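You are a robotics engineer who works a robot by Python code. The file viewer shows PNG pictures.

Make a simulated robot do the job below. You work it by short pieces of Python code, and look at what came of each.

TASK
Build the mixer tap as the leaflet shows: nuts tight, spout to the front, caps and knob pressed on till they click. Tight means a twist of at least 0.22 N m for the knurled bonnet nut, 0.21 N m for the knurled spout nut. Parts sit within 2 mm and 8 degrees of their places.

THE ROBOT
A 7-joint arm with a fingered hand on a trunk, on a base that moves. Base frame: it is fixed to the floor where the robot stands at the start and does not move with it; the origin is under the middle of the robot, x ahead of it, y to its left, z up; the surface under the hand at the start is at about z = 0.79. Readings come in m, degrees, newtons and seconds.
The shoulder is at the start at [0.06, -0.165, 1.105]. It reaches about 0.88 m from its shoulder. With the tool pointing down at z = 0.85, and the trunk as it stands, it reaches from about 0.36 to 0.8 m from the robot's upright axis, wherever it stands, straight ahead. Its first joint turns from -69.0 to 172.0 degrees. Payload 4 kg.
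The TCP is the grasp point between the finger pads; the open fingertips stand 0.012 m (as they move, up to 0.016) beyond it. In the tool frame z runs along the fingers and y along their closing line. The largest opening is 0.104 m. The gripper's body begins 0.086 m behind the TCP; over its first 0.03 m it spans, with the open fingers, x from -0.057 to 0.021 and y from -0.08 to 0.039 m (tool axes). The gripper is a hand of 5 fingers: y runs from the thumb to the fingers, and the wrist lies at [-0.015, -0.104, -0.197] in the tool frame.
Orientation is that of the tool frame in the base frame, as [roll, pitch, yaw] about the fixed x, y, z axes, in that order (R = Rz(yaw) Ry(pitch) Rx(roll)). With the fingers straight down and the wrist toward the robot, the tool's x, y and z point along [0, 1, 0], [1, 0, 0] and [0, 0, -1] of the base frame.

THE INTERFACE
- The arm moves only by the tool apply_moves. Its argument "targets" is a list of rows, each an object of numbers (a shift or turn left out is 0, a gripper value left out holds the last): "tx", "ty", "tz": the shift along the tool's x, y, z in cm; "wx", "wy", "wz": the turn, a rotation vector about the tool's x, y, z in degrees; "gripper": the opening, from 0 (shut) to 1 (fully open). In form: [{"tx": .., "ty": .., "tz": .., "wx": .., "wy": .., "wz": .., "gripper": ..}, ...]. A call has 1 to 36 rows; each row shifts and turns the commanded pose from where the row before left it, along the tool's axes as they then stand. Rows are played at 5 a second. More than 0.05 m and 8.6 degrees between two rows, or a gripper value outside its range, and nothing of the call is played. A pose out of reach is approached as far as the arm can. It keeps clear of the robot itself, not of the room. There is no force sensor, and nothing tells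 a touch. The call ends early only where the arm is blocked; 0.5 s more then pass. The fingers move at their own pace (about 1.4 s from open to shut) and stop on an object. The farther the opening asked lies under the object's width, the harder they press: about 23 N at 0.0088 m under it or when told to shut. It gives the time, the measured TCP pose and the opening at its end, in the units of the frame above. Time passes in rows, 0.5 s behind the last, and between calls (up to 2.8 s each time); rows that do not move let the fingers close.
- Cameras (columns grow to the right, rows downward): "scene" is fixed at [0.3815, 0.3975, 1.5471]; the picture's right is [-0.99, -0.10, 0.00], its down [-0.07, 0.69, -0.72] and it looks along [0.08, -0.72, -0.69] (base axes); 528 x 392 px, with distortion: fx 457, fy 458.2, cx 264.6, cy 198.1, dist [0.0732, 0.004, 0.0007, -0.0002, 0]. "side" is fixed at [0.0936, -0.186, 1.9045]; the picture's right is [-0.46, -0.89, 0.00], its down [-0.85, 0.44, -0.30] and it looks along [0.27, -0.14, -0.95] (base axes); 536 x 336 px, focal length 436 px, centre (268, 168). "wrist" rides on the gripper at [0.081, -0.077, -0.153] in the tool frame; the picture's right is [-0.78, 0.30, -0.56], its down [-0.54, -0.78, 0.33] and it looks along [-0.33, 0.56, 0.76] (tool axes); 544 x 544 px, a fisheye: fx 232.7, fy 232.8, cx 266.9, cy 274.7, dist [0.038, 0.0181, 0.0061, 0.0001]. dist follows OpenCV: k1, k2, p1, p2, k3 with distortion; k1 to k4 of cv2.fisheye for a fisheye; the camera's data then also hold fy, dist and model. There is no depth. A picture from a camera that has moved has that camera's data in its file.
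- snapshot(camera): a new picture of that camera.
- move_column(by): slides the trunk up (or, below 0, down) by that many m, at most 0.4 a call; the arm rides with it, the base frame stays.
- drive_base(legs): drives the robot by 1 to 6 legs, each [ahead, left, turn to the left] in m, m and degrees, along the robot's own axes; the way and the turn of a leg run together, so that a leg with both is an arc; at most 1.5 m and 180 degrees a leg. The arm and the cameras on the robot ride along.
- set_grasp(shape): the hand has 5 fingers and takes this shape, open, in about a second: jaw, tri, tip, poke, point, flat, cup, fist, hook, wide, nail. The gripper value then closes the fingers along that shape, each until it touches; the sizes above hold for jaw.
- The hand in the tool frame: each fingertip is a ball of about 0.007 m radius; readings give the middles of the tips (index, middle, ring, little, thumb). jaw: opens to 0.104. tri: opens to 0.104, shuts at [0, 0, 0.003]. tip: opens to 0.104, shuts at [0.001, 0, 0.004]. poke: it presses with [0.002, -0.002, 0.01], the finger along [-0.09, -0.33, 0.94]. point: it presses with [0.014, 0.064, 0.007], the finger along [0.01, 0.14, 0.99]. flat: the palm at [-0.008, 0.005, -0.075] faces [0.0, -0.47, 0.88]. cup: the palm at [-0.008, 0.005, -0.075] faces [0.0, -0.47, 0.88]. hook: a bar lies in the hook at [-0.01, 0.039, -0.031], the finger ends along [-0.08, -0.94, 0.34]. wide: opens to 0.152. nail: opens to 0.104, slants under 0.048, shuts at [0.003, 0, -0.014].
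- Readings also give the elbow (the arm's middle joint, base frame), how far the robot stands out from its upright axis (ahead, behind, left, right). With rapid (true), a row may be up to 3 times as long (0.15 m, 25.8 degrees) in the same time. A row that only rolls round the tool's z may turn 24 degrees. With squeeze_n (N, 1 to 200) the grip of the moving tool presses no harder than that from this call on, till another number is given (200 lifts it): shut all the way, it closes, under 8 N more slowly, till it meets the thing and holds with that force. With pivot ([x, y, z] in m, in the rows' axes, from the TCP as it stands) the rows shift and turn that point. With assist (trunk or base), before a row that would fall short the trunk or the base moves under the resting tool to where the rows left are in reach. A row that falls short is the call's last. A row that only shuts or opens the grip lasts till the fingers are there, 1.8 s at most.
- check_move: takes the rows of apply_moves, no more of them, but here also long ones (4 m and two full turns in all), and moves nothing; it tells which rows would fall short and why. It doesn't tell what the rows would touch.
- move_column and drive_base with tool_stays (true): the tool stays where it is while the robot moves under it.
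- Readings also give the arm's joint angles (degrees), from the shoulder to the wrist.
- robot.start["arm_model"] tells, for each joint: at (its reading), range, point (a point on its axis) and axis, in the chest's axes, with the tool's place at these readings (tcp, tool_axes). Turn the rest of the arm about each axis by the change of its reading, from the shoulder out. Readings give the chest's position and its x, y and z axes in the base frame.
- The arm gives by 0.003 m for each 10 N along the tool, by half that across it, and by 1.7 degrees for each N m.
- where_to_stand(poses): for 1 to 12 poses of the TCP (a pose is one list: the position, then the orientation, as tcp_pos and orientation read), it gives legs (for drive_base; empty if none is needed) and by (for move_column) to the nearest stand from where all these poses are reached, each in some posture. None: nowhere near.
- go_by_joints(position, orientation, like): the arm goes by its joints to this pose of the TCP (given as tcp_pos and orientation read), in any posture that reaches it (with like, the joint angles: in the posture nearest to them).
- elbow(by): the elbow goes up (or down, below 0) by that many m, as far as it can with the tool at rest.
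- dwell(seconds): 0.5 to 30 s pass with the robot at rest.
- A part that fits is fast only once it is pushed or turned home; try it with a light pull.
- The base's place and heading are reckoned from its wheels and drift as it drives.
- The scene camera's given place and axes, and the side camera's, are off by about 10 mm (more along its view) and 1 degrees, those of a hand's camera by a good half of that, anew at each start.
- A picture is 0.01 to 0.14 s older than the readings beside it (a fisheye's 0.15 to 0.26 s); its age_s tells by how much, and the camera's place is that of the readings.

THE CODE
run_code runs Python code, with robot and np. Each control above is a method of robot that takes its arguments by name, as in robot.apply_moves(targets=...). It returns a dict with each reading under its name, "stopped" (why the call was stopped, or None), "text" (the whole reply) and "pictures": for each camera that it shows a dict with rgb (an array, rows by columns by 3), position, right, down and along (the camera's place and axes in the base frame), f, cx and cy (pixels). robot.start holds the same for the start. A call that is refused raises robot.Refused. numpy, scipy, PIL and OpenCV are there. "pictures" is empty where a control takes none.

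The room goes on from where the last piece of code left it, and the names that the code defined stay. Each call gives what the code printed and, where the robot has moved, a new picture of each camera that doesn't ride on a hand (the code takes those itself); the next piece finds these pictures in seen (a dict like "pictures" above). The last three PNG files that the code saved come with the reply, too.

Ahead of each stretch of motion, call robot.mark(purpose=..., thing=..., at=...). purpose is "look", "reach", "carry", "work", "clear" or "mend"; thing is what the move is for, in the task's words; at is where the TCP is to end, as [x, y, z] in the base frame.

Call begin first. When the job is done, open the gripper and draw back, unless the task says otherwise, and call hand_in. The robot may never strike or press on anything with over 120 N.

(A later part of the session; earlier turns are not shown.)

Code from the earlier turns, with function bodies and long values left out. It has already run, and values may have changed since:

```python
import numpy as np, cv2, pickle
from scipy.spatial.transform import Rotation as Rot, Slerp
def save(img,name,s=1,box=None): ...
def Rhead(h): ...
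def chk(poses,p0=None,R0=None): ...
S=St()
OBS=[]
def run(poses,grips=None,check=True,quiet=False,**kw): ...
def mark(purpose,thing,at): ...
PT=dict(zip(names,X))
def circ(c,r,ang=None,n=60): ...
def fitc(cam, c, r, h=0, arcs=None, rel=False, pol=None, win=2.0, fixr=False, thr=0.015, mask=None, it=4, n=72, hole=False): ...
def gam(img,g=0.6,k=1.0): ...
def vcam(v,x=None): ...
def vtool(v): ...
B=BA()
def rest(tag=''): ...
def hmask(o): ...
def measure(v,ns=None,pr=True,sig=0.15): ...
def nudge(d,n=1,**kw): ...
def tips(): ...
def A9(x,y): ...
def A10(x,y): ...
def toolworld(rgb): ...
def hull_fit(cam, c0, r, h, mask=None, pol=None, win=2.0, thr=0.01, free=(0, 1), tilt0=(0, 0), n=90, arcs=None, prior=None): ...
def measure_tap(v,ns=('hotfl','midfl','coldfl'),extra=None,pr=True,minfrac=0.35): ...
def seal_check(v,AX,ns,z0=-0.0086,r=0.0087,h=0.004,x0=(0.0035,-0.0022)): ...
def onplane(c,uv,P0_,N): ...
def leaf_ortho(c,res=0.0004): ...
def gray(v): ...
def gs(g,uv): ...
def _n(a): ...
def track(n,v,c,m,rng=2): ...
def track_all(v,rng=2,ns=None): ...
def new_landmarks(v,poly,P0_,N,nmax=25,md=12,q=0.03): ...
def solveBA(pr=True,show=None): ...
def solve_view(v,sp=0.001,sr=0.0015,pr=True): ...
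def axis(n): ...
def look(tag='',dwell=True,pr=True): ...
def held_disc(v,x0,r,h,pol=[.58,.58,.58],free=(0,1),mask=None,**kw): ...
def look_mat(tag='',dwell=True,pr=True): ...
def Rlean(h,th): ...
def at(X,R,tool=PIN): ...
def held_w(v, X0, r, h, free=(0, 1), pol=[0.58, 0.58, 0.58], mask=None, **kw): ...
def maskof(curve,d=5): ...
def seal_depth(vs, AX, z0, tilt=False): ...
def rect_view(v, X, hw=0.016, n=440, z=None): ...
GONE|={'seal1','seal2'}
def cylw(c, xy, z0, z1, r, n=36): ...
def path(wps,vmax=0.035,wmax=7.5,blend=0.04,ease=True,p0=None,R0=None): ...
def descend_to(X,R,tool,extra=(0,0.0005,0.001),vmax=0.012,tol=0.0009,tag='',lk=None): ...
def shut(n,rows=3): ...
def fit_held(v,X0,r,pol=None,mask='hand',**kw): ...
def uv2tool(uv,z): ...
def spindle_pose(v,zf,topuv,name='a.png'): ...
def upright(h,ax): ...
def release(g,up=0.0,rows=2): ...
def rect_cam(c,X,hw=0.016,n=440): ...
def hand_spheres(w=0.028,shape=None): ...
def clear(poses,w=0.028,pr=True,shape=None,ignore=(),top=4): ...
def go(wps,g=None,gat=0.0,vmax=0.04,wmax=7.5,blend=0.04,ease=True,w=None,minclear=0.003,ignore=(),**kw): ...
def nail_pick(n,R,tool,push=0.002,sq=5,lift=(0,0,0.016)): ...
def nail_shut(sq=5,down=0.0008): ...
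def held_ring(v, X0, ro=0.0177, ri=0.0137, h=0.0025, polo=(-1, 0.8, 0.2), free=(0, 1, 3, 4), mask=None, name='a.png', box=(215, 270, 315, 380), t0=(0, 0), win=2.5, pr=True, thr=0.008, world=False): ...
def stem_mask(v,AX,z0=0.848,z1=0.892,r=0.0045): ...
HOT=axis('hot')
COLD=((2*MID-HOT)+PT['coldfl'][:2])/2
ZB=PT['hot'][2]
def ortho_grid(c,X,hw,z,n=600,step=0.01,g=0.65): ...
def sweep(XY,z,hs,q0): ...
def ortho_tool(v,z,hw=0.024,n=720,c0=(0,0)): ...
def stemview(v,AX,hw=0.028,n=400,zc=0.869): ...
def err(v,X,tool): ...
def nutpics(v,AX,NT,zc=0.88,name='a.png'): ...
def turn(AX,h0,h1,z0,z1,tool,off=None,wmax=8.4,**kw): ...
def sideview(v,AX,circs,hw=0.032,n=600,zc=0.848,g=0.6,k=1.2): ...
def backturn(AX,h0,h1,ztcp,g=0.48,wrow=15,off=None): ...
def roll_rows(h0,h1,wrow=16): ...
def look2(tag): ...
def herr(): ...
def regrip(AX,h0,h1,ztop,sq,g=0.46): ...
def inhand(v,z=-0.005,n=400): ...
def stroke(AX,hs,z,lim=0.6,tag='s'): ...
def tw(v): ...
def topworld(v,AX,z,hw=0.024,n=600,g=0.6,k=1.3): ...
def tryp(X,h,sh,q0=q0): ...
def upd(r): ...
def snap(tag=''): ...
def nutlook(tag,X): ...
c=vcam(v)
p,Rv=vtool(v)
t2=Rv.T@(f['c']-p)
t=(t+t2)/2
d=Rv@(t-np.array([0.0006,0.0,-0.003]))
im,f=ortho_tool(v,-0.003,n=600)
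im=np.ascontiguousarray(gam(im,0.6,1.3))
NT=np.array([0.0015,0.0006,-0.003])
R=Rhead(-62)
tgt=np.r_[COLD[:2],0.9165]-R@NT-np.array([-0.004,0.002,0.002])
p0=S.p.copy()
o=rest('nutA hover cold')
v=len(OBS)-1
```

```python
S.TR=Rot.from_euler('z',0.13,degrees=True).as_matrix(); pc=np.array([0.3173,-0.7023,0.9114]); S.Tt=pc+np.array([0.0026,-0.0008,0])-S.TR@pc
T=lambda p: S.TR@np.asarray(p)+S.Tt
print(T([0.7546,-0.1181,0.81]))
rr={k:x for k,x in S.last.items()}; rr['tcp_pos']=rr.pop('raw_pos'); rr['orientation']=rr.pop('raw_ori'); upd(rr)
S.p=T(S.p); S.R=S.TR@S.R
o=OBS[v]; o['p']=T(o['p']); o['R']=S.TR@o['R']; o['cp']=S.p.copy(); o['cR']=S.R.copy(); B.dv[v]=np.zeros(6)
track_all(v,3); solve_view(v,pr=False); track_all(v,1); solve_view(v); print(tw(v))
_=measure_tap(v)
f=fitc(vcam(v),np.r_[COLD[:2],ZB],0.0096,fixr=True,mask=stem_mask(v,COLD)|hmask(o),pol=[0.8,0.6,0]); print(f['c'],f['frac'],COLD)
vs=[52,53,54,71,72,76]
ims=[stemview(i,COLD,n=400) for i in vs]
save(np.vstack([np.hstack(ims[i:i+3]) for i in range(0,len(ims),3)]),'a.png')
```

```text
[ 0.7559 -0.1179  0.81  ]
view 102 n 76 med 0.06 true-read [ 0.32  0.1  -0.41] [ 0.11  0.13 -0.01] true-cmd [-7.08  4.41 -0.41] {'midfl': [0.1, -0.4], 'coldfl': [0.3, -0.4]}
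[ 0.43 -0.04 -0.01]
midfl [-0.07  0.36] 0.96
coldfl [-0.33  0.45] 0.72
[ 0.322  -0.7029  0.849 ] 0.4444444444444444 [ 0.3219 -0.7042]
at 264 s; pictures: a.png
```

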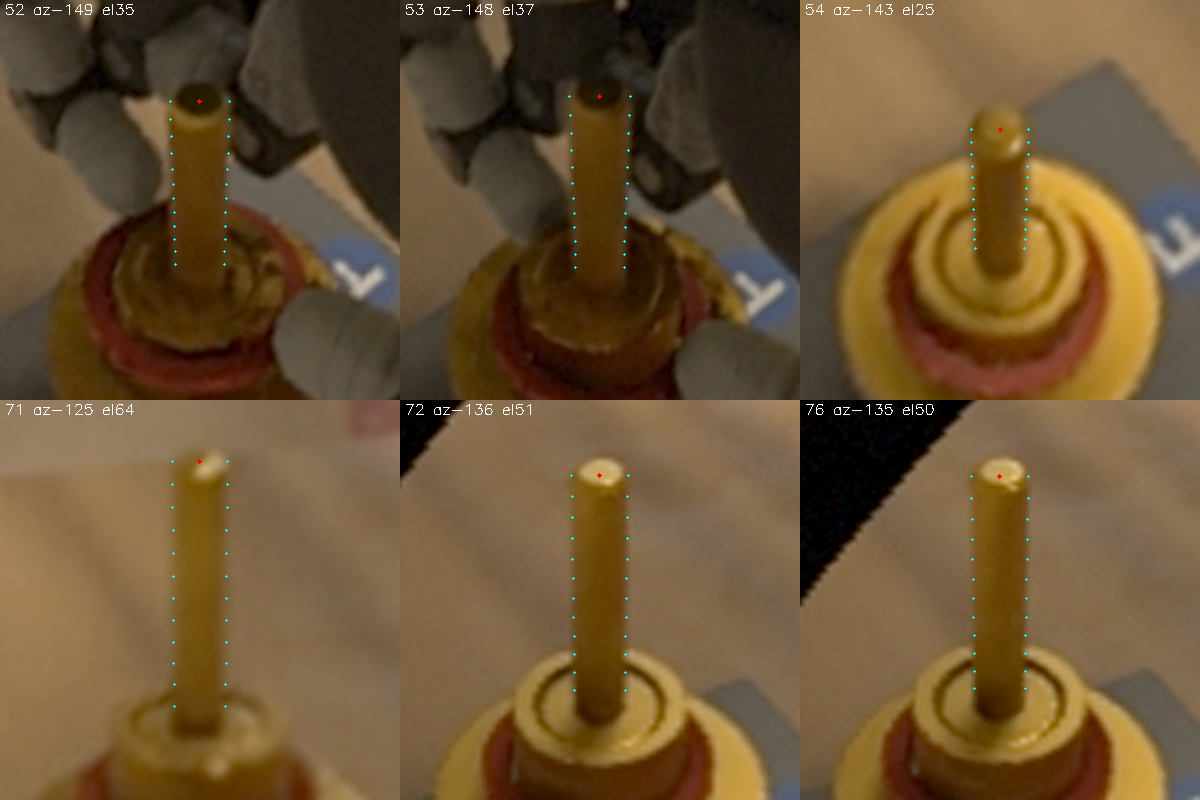

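```python
NT=np.array([0.0029,0.0005,-0.003]); AX=COLD+np.array([0,0.0002])
R=S.R.copy()
print(err(v,np.r_[AX,0.897],NT))
go([(at(np.r_[AX,0.897],R,NT),R)],vmax=0.010,ignore=('coldsp',))
v=look('nutA over stem'); print(err(v,np.r_[AX,0.897],NT),S.off*1000)
nutpics(v,COLD,NT)
```

```text
[ -0.7114  -2.1568 -17.1017]
t 265.7 tcp [ 0.3191 -0.7054  0.8924] head -61.9 err mm [-7.1  3.9 -2. ] deg [ 0.32 -0.17  0.  ] w 0.0271 stop None
obs 103 nutA over stem
view 103 n 73 med 0.06 true-read [0.34 0.5  1.42] [-0.02  0.12 -0.02] true-cmd [-6.75  4.47 -0.58] {}
[-0.3375 -0.0662  0.1748] [-6.7451  4.4718 -0.5803]
at 266 s; pictures: scene, side, a.png
```

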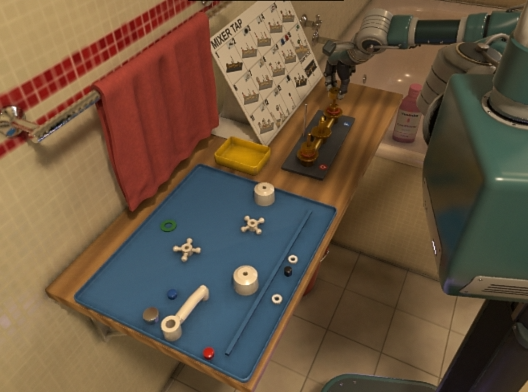

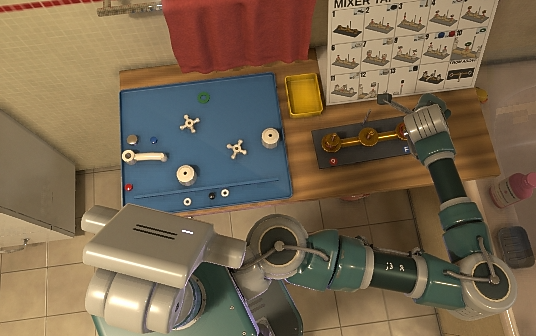

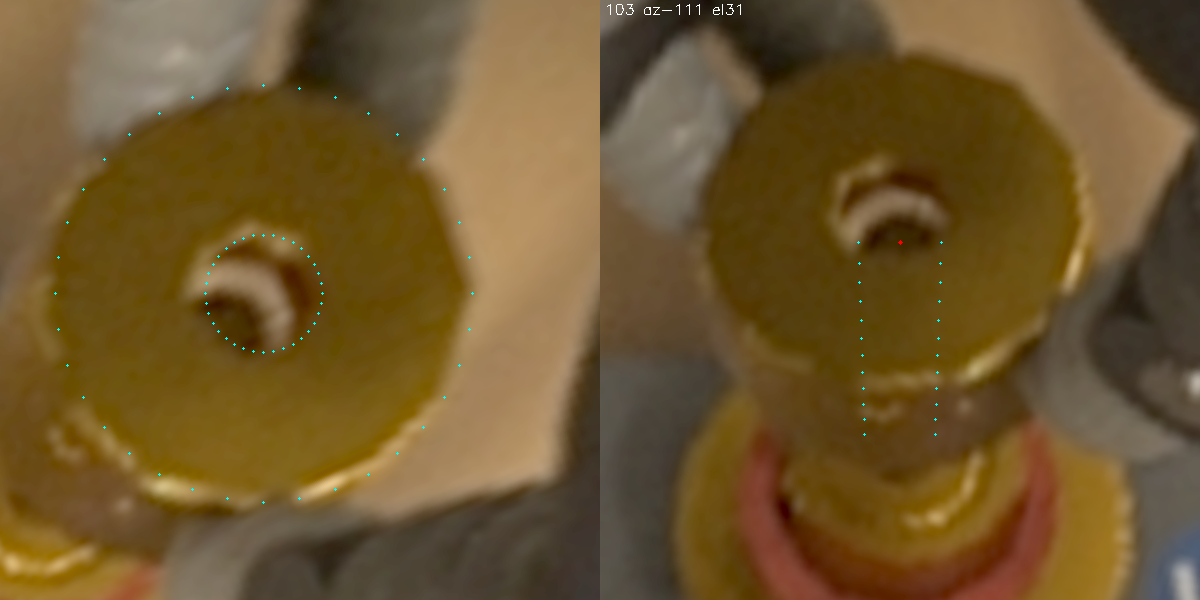

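```python
p0=S.p.copy(); d=np.array([-0.6,0.1,0])*1e-3
run([(p0+d+[0,0,-z*1e-3],R) for z in (1.5,3.5,6,10,16,20)])
v=look('nutA on stem'); print(err(v,np.r_[AX,0.877],NT),S.off*1000)
nutpics(v,COLD,NT,zc=0.872)
```

```text
t 267.8 tcp [ 0.3183 -0.706   0.8752] head -61.9 err mm [-7.3  3.2  0.8] deg [ 0.32 -0.17  0.  ] w 0.0271 stop None
obs 104 nutA on stem
view 104 n 69 med 0.05 true-read [-0.19 -0.14 -0.16] [ 0.    0.15 -0.02] true-cmd [-7.57  3.13  0.64] {}
[ 1.0895  1.1812 -1.0423] [-7.5734  3.1253  0.6377]
at 268 s; pictures: scene, side, a.png
```

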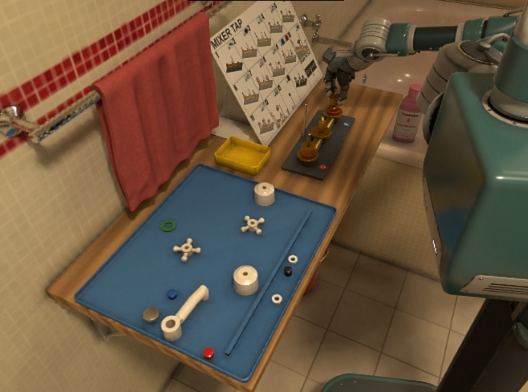

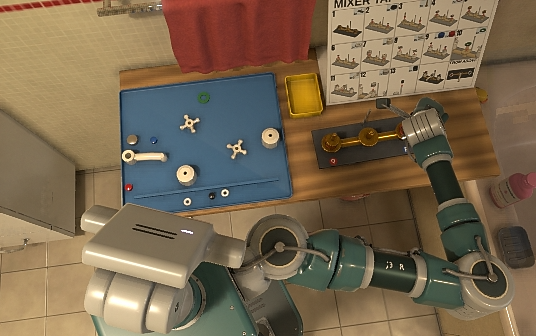

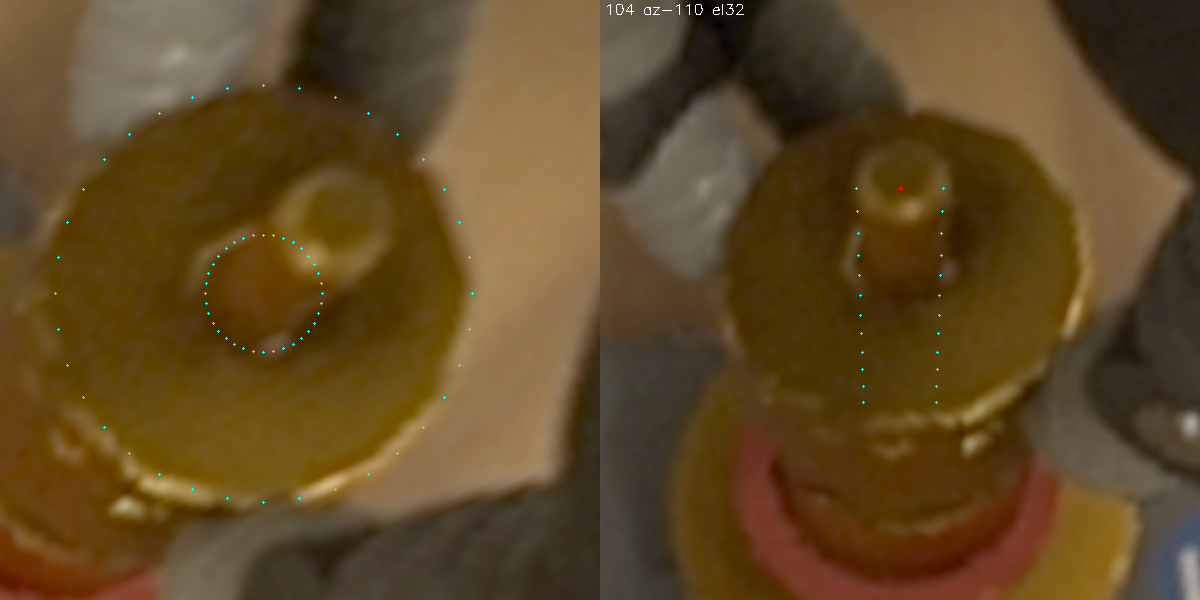

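```python
t=S.p+np.array([0.7,0.8,-22])*1e-3
go([(t+[0,0,0.008],R,0.008),(t,R,0.004)],ignore=('coldsp','coldfl'))
v=look('nutA on thread'); print(err(v,np.r_[AX,0.859],NT),S.off*1000,tw(v),OBS[v]['tips'][[0,1,4]]*1000)
cs=[(0.0168,0.8586),(0.0163,0.8431),(0.0177,0.8372),(0.026,0.831)]
nutpics(v,COLD,NT,zc=0.858); save(np.hstack([sideview(v,COLD,cs),sideview(70,HOT,cs)]),'b.png')
ps=turn(AX,-62,-310,0.8565,0.8555,NT,off=np.array([-0.007,0.004,0.0])); print(chk(ps,S.p,S.R)); print(clear(ps,0.05,ignore=('coldsp','coldfl'),pr=False,top=6))
```

```text
t 269.9 tcp [ 0.3189 -0.7051  0.8556] head -61.8 err mm [-7.4  3.3  3.2] deg [ 0.05 -0.31  0.1 ] w 0.0277 stop None
obs 105 nutA on thread
view 105 n 65 med 0.07 true-read [0.43 0.26 0.71] [-0.02 -0.06 -0.05] true-cmd [-6.95  3.53  3.91] {}
[-0.2183 -0.0331 -0.3215] [-6.9549  3.5289  3.9103] [ 0.08 -0.24 -0.05] [[  7.5  21.1   4.5]
 [ -8.9  20.3   3. ]
 [ -0.3 -21.9   3.4]]
every row is in reach
{'spig': (0.0379, 'l2'), 'midfl': (0.0391, 'tip1'), 'rod': (0.0423, 'l2'), 'leaflet': (0.0721, 'wrist'), 'hotsp': (0.1187, 'cam'), 'hotnut': (0.1299, 'l2')}
at 270 s; pictures: scene, side, a.png, b.png
```

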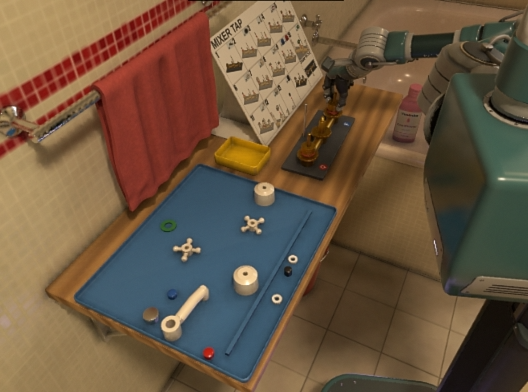

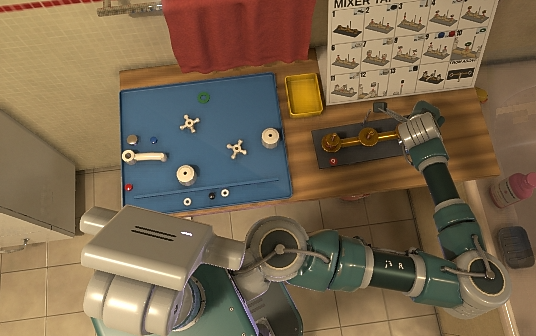

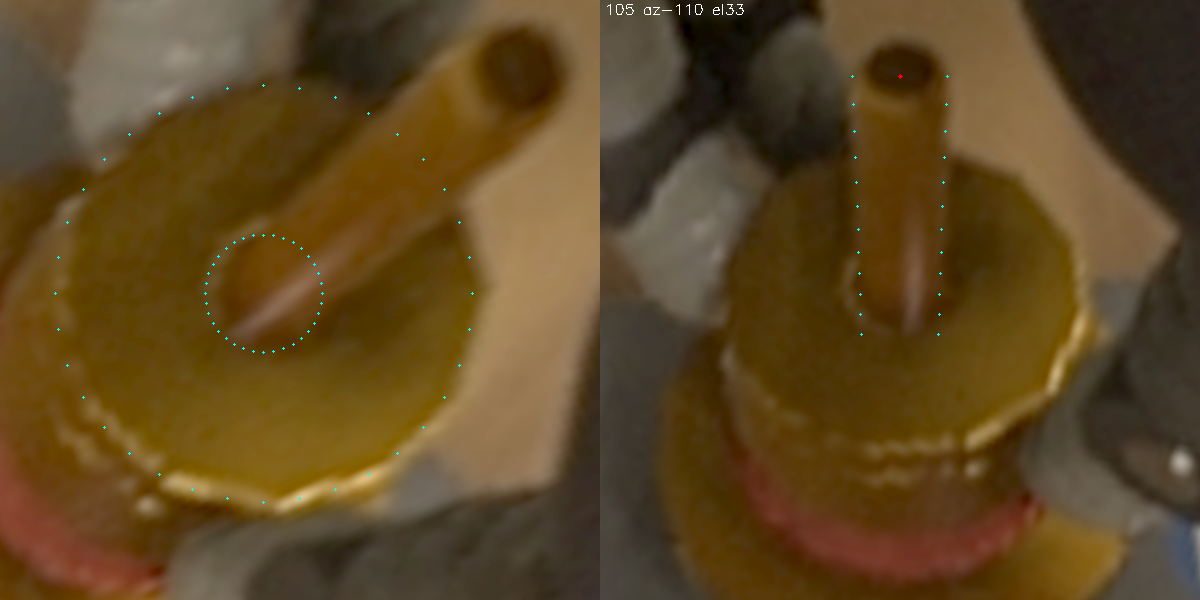

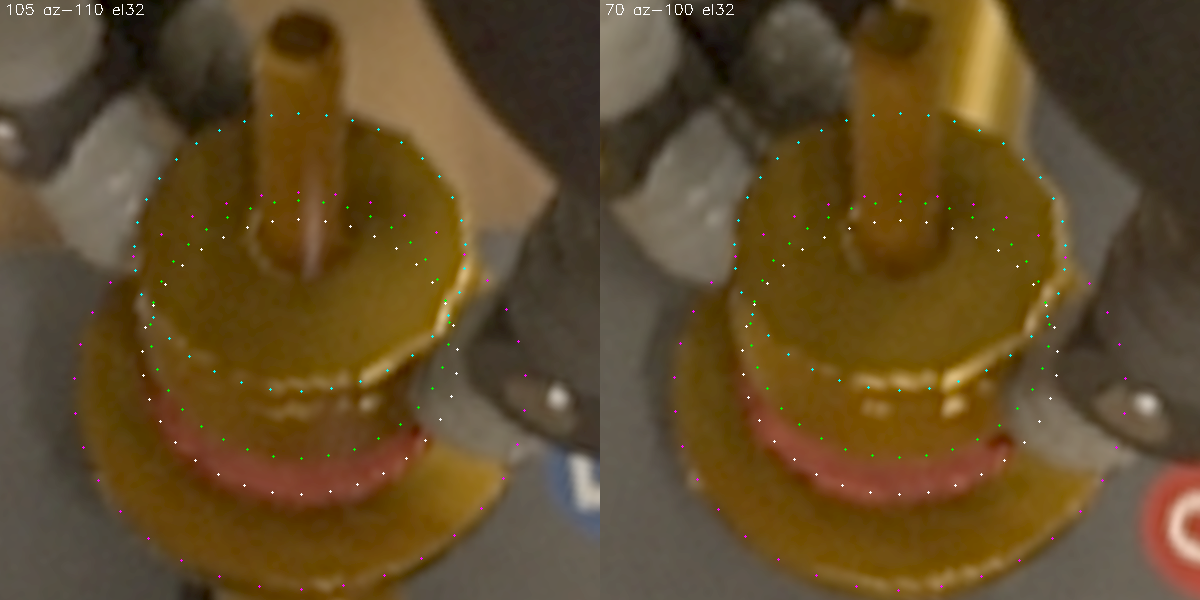

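```python
OFF0=np.array([-0.0070,0.0037,0.0003]); NT=np.array([0.0020,0.0005,-0.003]); AX=COLD+np.array([-0.0002,0.0001])
mark('work','bonnet nut',np.r_[COLD[:2],0.851])
vs=stroke(AX,[-62,-190,-310],0.857,lim=0.9)
v=look2('c1 end'); print(err(v,np.r_[AX,0.858],NT),S.off*1000,S.last['joint angles'])
save(np.hstack([inhand(i,n=400) for i in vs]),'a.png'); save(np.hstack([sideview(v,COLD,cs),sideview(77,HOT,cs)]),'b.png')
```

```text
obs 106 s
t 274.0 tcp [ 0.3238 -0.7029  0.8562] head 170.4 err mm [-5.7  3.   3. ] deg [-0.05  0.31  0.43] w 0.0278 stop None
obs 107 s
-190 twist 0.43 [[8.9, 22.0, 4.2], [-9.4, 19.4, 4.4], [0.5, -21.5, 2.7]]
t 277.7 tcp [ 0.3243 -0.7076  0.8545] head 50.2 err mm [-5.6  1.8  1.8] deg [ 0.08 -0.06  0.23] w 0.0287 stop None
obs 108 s
-310 twist 0.23 [[7.7, 21.5, 3.4], [-8.9, 18.8, 3.2], [-0.1, -21.7, 1.9]]
obs 109 c1 end
view 109 n 20 med 0.10 true-read [ 0.06  0.87 -0.26] [0.2  0.14 0.02] true-cmd [-5.54  2.71  1.48] {'midfl': [-0.0, 0.0], 'C': [-0.0, -0.1]}
[-1.4536  1.0085  0.8491] [-5.5393  2.7079  1.4781] [90.3, 108.5, -115.9, 63.0, -40.0, 76.5, 69.8]
at 278 s; pictures: scene, side, a.png, b.png
```

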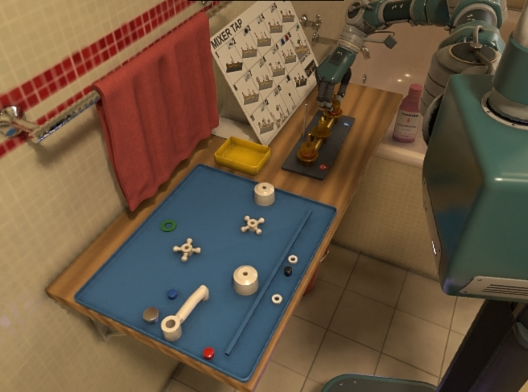

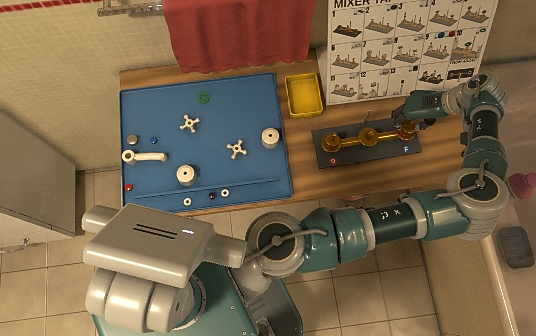

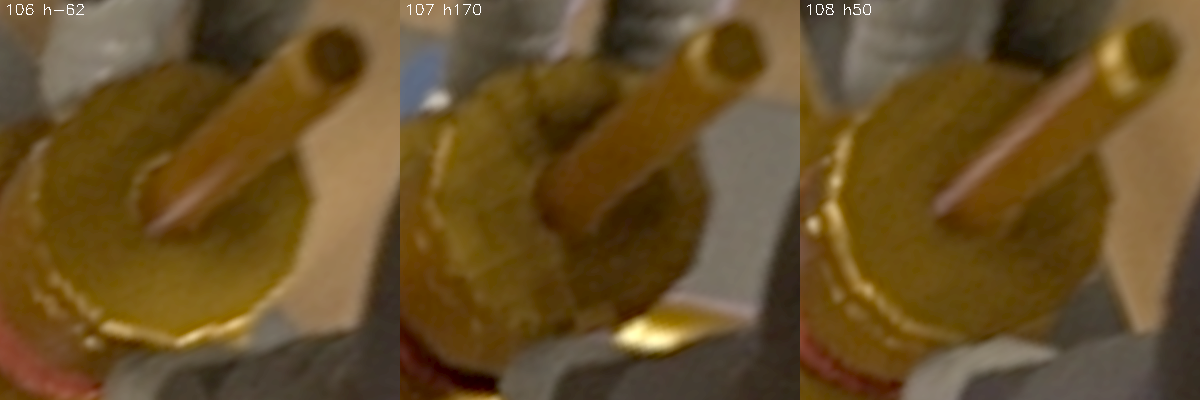

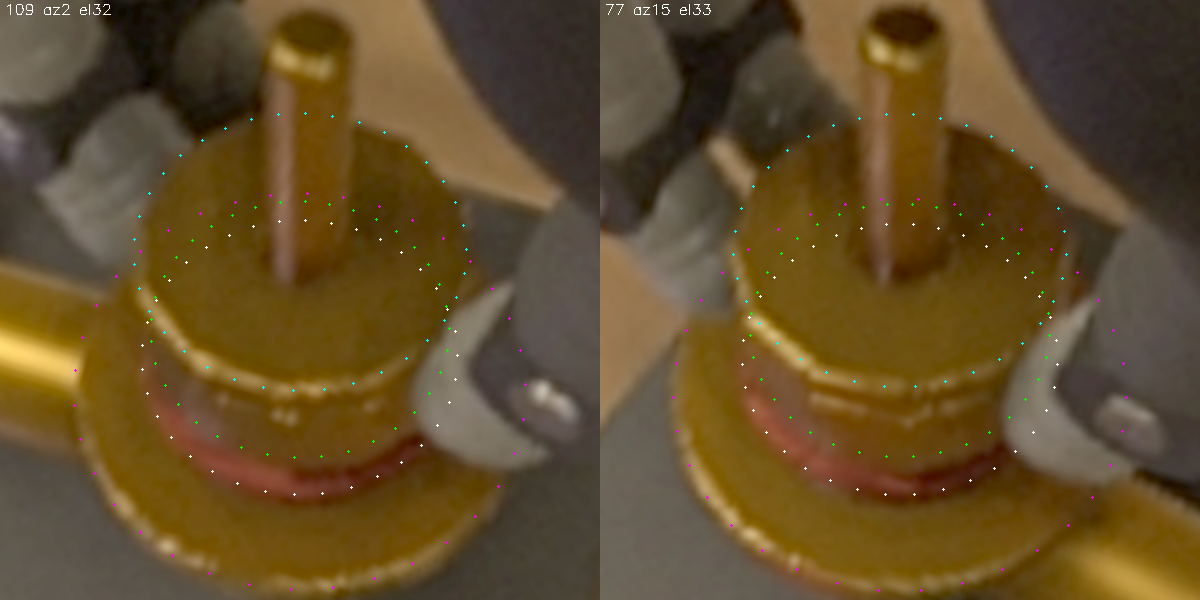

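```python
OFF0=np.array([-0.0064,0.0033,0.0005]); NT=np.array([0.0005,0.0,-0.003])
def regrip(AX,h0,h1,ztop,sq,g=0.46,dgrip=np.array([-0.0006,0.0004,0])):
    p1=np.r_[AX[:2],ztop-0.0035]-OFF0
    ps=[(S.p*0.5+p1*0.5,S.R),(p1,S.R),(p1,S.R),(p1,S.R),(p1,S.R)]; gs=[g,None,None,None,None]
    hs=roll_rows(h0,h1,18); ps+=[(p1,Rhead(h)) for h in hs]; gs+=[None]*len(hs)
    run(ps,gs,squeeze_n=200)
    p2=np.r_[AX[:2],ztop-0.0005]-S.R@NT-OFF0-dgrip
    run([(p2,S.R)]*2,[0.0,None],check=False,squeeze_n=sq)
regrip(AX,-310,-58,0.8576,10)
vs=stroke(AX,[-58,-312],0.8558,lim=0.9)
regrip(AX,-312,-58,0.8565,10)
vs+=stroke(AX,[-58,-312],0.8547,lim=0.9)
v=look2('c3 end'); print(err(v,np.r_[AX,0.858],NT),S.off*1000,S.last['joint angles'])
save(np.hstack([inhand(i,n=300) for i in vs]),'a.png'); save(np.hstack([sideview(v,COLD,cs),sideview(82,HOT,cs)]),'b.png')
```

```text
t 282.5 tcp [ 0.3217 -0.704   0.8554] head -57.7 err mm [-6.4  3.4  1.8] deg [-0.   -0.    0.33] w 0.0479 stop None
t 284.8 tcp [ 0.3215 -0.7044  0.8556] head -57.9 err mm [-6.8  3.6  2. ] deg [ 0.02 -0.22  0.13] w 0.0272 stop None
obs 110 s
t 291.7 tcp [ 0.3223 -0.7059  0.8529] head 48.0 err mm [-6.2  1.8  1.7] deg [ 0.07 -0.07  0.03] w 0.0287 stop None
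obs 111 s
-312 twist 0.03 [[8.6, 21.0, 3.7], [-9.7, 20.0, 4.1], [0.7, -23.0, 3.0]]
t 297.4 tcp [ 0.3212 -0.7041  0.8551] head -57.7 err mm [-6.9  3.3  2.6] deg [ 0.16 -0.25  0.33] w 0.0469 stop None
t 298.9 tcp [ 0.3217 -0.7062  0.8545] head -57.9 err mm [-6.6  1.8  2. ] deg [ 0.14 -0.03  0.13] w 0.0256 stop None
obs 112 s
t 305.7 tcp [ 0.3236 -0.7044  0.8539] head 48.0 err mm [-4.9  3.3  3.8] deg [ 0.22 -0.06  0.03] w 0.0258 stop None
obs 113 s
-312 twist 0.03 [[9.4, 19.1, 4.7], [-9.1, 18.5, 4.1], [0.0, -22.9, 2.3]]
obs 114 c3 end
view 114 n 22 med 0.09 true-read [-0.87 -0.11 -0.61] [0.15 0.04 0.07] true-cmd [-5.73  3.19  3.14] {'midfl': [-0.1, 0.1], 'C': [-0.0, -0.1]}
[-0.6649  0.1257  1.713 ] [-5.7334  3.1939  3.1434] [77.5, 108.0, -110.8, 64.6, -31.8, 72.2, 67.8]
at 306 s; pictures: scene, side, a.png, b.png
```

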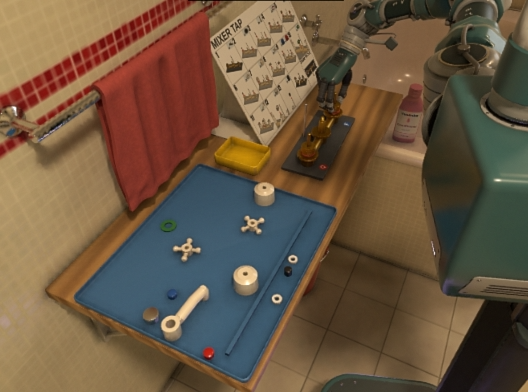

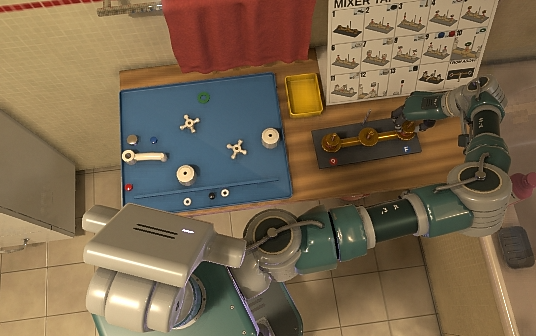

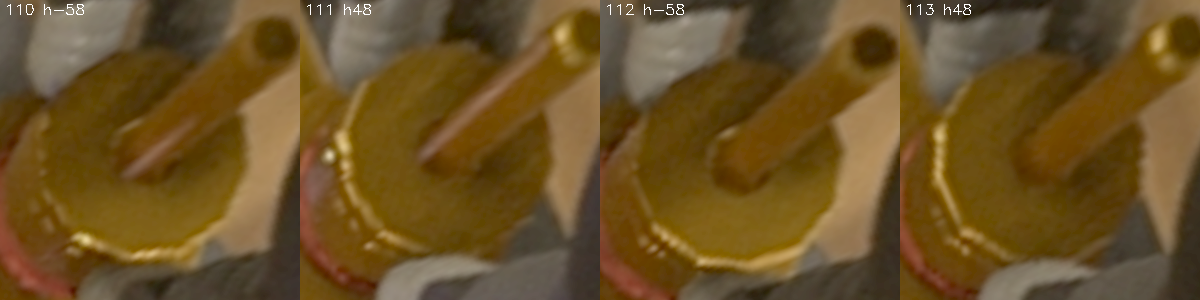

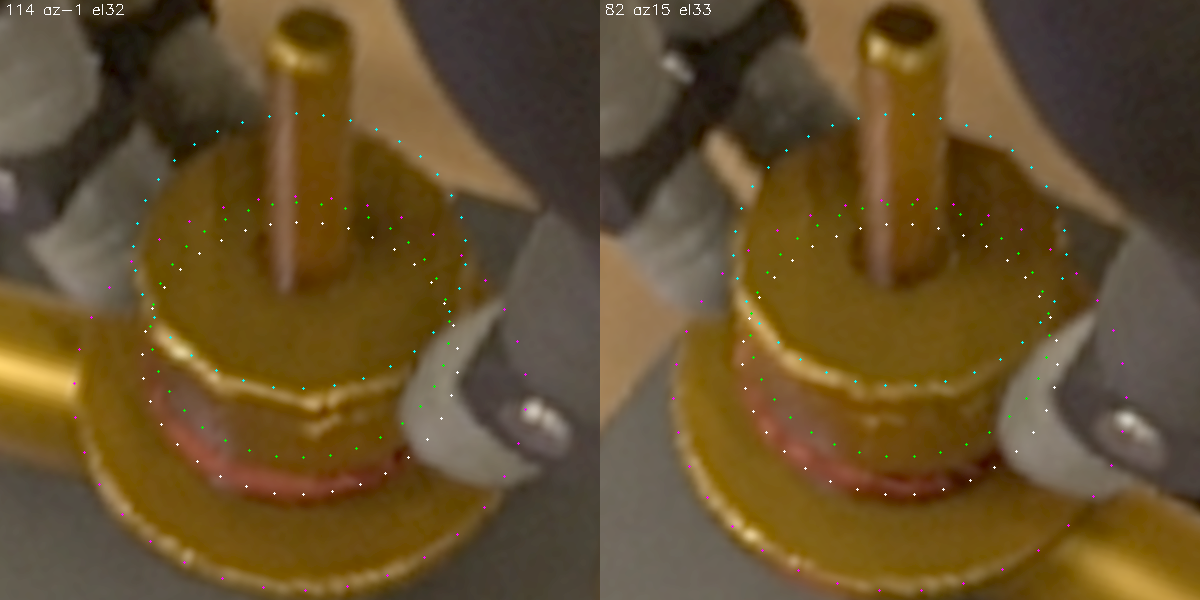

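```python
OFF0=np.array([-0.0064,0.0033,0.002])
regrip(AX,-312,-58,0.8555,10)
vs=stroke(AX,[-58,-230,-312],0.8537,lim=0.6)
v=look2('c4 end'); print(err(v,np.r_[AX,0.858],NT),S.off*1000,S.last['joint angles'])
save(np.hstack([inhand(i,n=300) for i in vs]),'a.png'); save(np.hstack([sideview(v,COLD,cs),sideview(92,HOT,cs)]),'b.png')
```

```text
t 311.7 tcp [ 0.322  -0.7055  0.8534] head -57.6 err mm [-6.1  1.9  3.4] deg [0.08 0.05 0.43] w 0.048 stop None
t 313.2 tcp [ 0.3215 -0.7061  0.853 ] head -57.9 err mm [-6.8  1.9  3. ] deg [ 0.14 -0.03  0.13] w 0.0295 stop None
obs 115 s
t 318.0 tcp [ 0.3237 -0.7023  0.8516] head 129.9 err mm [-4.8  4.7  3.6] deg [ 0.35 -0.1  -0.07] w 0.029 stop None
obs 116 s
-230 twist -0.07 [[8.4, 20.0, 3.7], [-9.4, 19.0, 4.0], [0.4, -22.6, 1.5]]
t 320.4 tcp [ 0.3242 -0.706   0.8522] head 48.1 err mm [-4.3  1.7  4.6] deg [ 0.64 -0.04  0.13] w 0.029 stop None
obs 117 s
-312 twist 0.13 [[8.4, 20.0, 3.7], [-9.4, 19.0, 4.0], [0.3, -23.0, 2.4]]
obs 118 c4 end
view 118 n 22 med 0.07 true-read [-1.04  0.6  -0.48] [-0.02  0.07  0.16] true-cmd [-5.3   2.3   3.98] {'midfl': [-0.0, 0.0], 'C': [-0.1, -0.0]}
[-1.0998  1.0299  3.3714] [-5.3001  2.3043  3.9833] [78.7, 107.5, -112.0, 63.6, -31.8, 72.9, 67.4]
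at 321 s; pictures: scene, side, a.png, b.png
```

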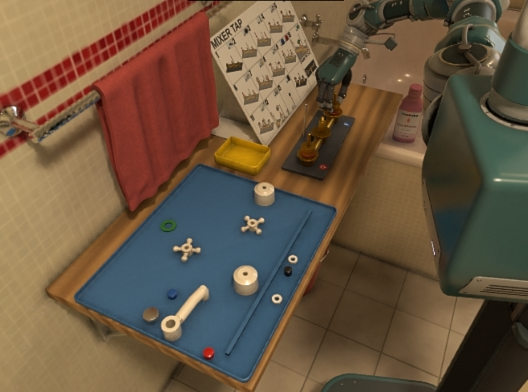

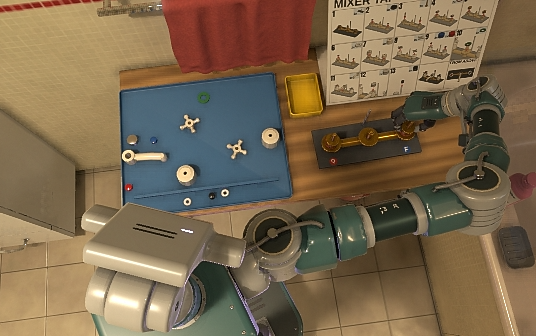

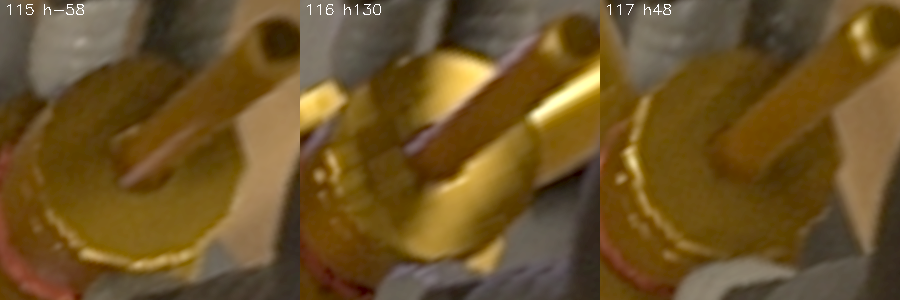

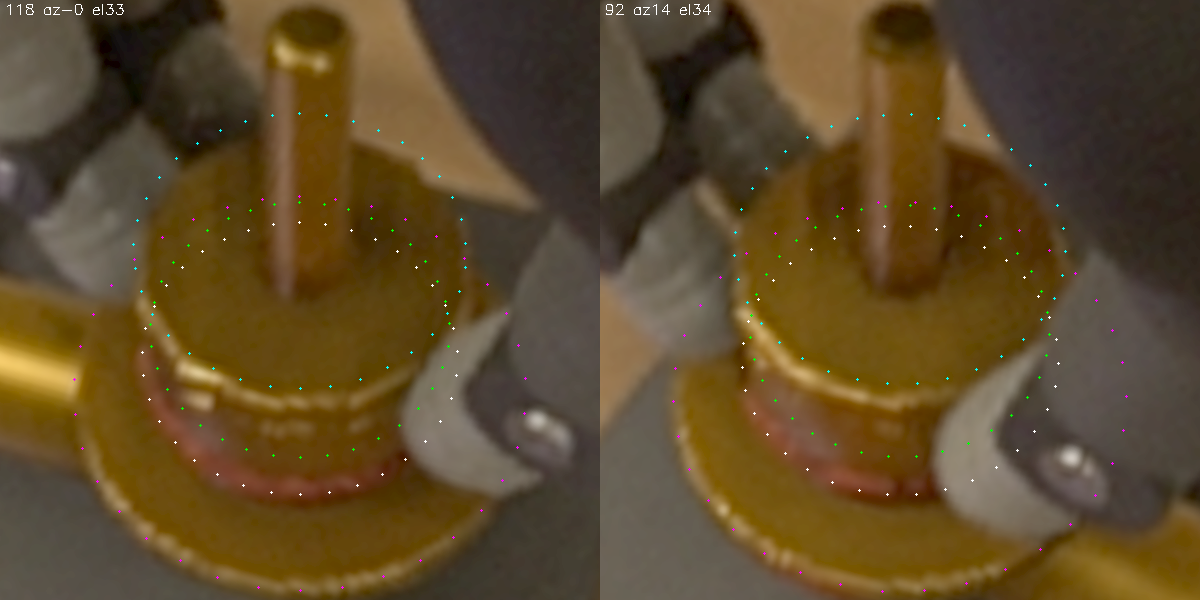

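```python
OFF0=np.array([-0.0064,0.0028,0.003])
regrip(AX,-312,-58,0.8545,22)
h=-58; vs=[]
for h1 in (-110,-135,-155,-175,-195,-215,-235):
    run(turn(AX,h,h1,0.853,0.853,NT,wmax=7)); h=h1
    snap('tight'); vs.append(len(OBS)-1)
    print(h1,'twist %.2f'%herr(),np.round(np.array(S.last['fingertips'])[[0,1,4]]*1000,1).tolist())
    if herr()>0.55: break
v=look2('c5'); print(err(v,np.r_[AX,0.854],NT),S.off*1000,tw(v))
save(np.hstack([inhand(i,n=300) for i in vs[-4:]]),'a.png'); save(np.hstack([sideview(v,COLD,cs),topworld(v,COLD,0.854)]),'b.png')
```

```text
t 326.6 tcp [ 0.3223 -0.7036  0.8511] head -57.8 err mm [-5.8  3.3  3.1] deg [ 0.19 -0.12  0.23] w 0.0476 stop None
t 328.3 tcp [ 0.3232 -0.7049  0.8524] head -57.8 err mm [-5.1  2.6  4.4] deg [ 0.11 -0.17  0.23] w 0.0262 stop None
t 330.6 tcp [ 0.3226 -0.7046  0.8514] head -109.9 err mm [-5.   2.1  4.4] deg [-0.2  -0.25  0.13] w 0.0248 stop None
obs 119 tight
-110 twist 0.13 [[9.7, 18.7, 4.3], [-7.9, 20.1, 2.4], [-0.3, -21.1, 3.1]]
t 332.2 tcp [ 0.3224 -0.7044  0.8514] head -135.1 err mm [-5.3  2.1  4.4] deg [ 0.07  0.07 -0.07] w 0.0248 stop None
obs 120 tight
-135 twist -0.07 [[9.7, 18.7, 4.3], [-7.9, 20.1, 2.4], [1.5, -21.3, 2.9]]
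t 333.3 tcp [ 0.3228 -0.7045  0.8514] head -154.9 err mm [-5.1  1.9  4.4] deg [0.14 0.18 0.13] w 0.025 stop None
obs 121 tight
-155 twist 0.13 [[8.3, 19.1, 3.6], [-8.4, 20.4, 2.9], [1.5, -21.3, 2.9]]
t 334.5 tcp [ 0.3234 -0.7049  0.8515] head -174.4 err mm [-4.6  1.5  4.5] deg [-0.21  0.08  0.63] w 0.0236 stop None
obs 122 tight
-175 twist 0.63 [[9.5, 17.8, 4.1], [-8.4, 20.4, 2.9], [-1.7, -21.6, 2.1]]
obs 123 c5
view 123 n 3 med 0.10 true-read [-1.94 -1.18 -0.05] [-0.01 -0.01 -0.07] true-cmd [-6.49  0.29  4.45] {'C': [-0.0, 0.1]}
[ 0.0838  2.5072 -0.4454] [-6.4916  0.2915  4.4454] [-0.02  0.09  0.36]
at 335 s; pictures: scene, side, a.png, b.png
```

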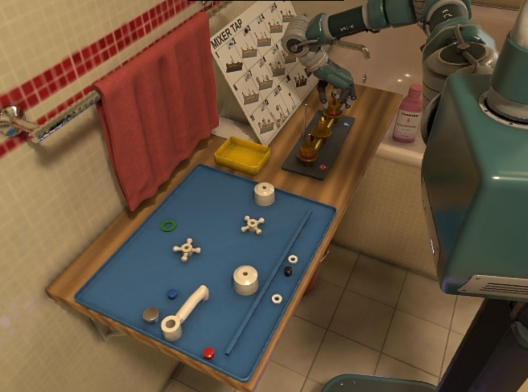

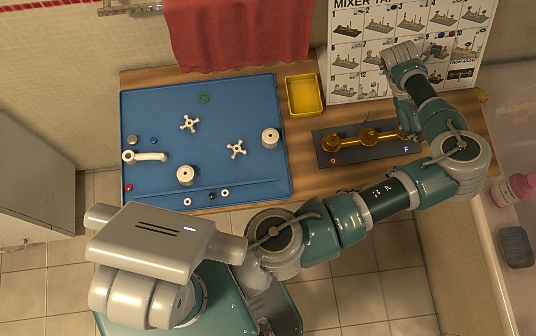

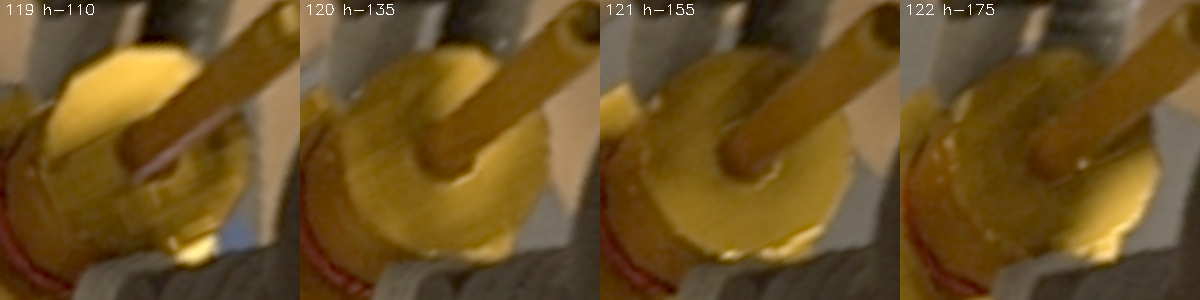

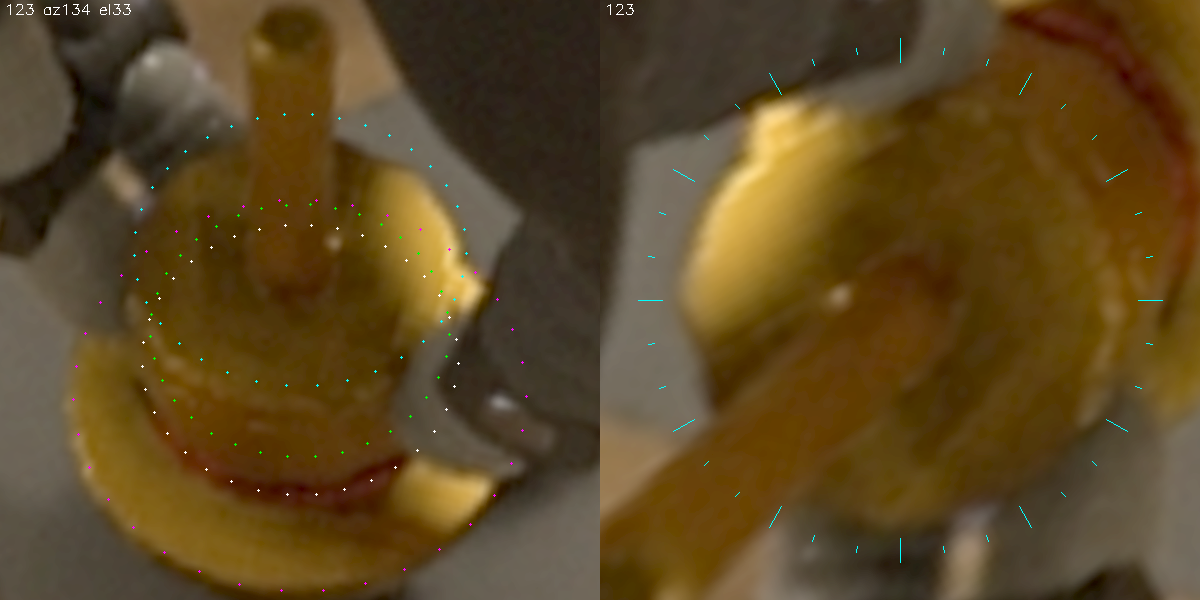

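```python
vs=[v]
for h1 in (-187,-197):
    run(turn(AX,h,h1,0.853,0.853,NT,wmax=4)); h=h1
    v=look2('tight'); vs.append(v)
    print(h1,'twist %.2f'%herr(),tw(v),np.round(np.array(S.last['fingertips'])[[0,1,4]]*1000,1).tolist())
save(np.hstack([topworld(i,COLD,0.854,n=400) for i in vs]),'a.png')
```

```text
t 336.1 tcp [ 0.3231 -0.7053  0.8515] head 174.1 err mm [-5.1  1.1  4.5] deg [0.12 0.19 1.13] w 0.023 stop None
obs 124 tight
view 124 n 2 med 0.08 true-read [-0.94  0.13 -2.24] [-0.02  0.03 -0.  ] true-cmd [-6.1   1.6   2.26] {}
-187 twist 0.73 [-0.13 -0.06  0.73] [[9.5, 17.8, 4.1], [-8.4, 20.4, 2.9], [-3.5, -21.9, 1.7]]
t 337.6 tcp [ 0.3236 -0.7016  0.8517] head 163.6 err mm [-4.6  4.8  4.7] deg [0.4  0.3  0.63] w 0.0229 stop None
obs 125 tight
view 125 n 4 med 0.07 true-read [-1.43 -0.05 -0.43] [-0.02  0.01  0.01] true-cmd [-6.18  4.44  4.37] {}
-197 twist 0.53 [0.38 0.3  0.54] [[9.4, 19.8, 4.0], [-8.8, 18.6, 3.6], [-1.5, -20.6, 2.6]]
at 338 s; pictures: scene, side, a.png
```

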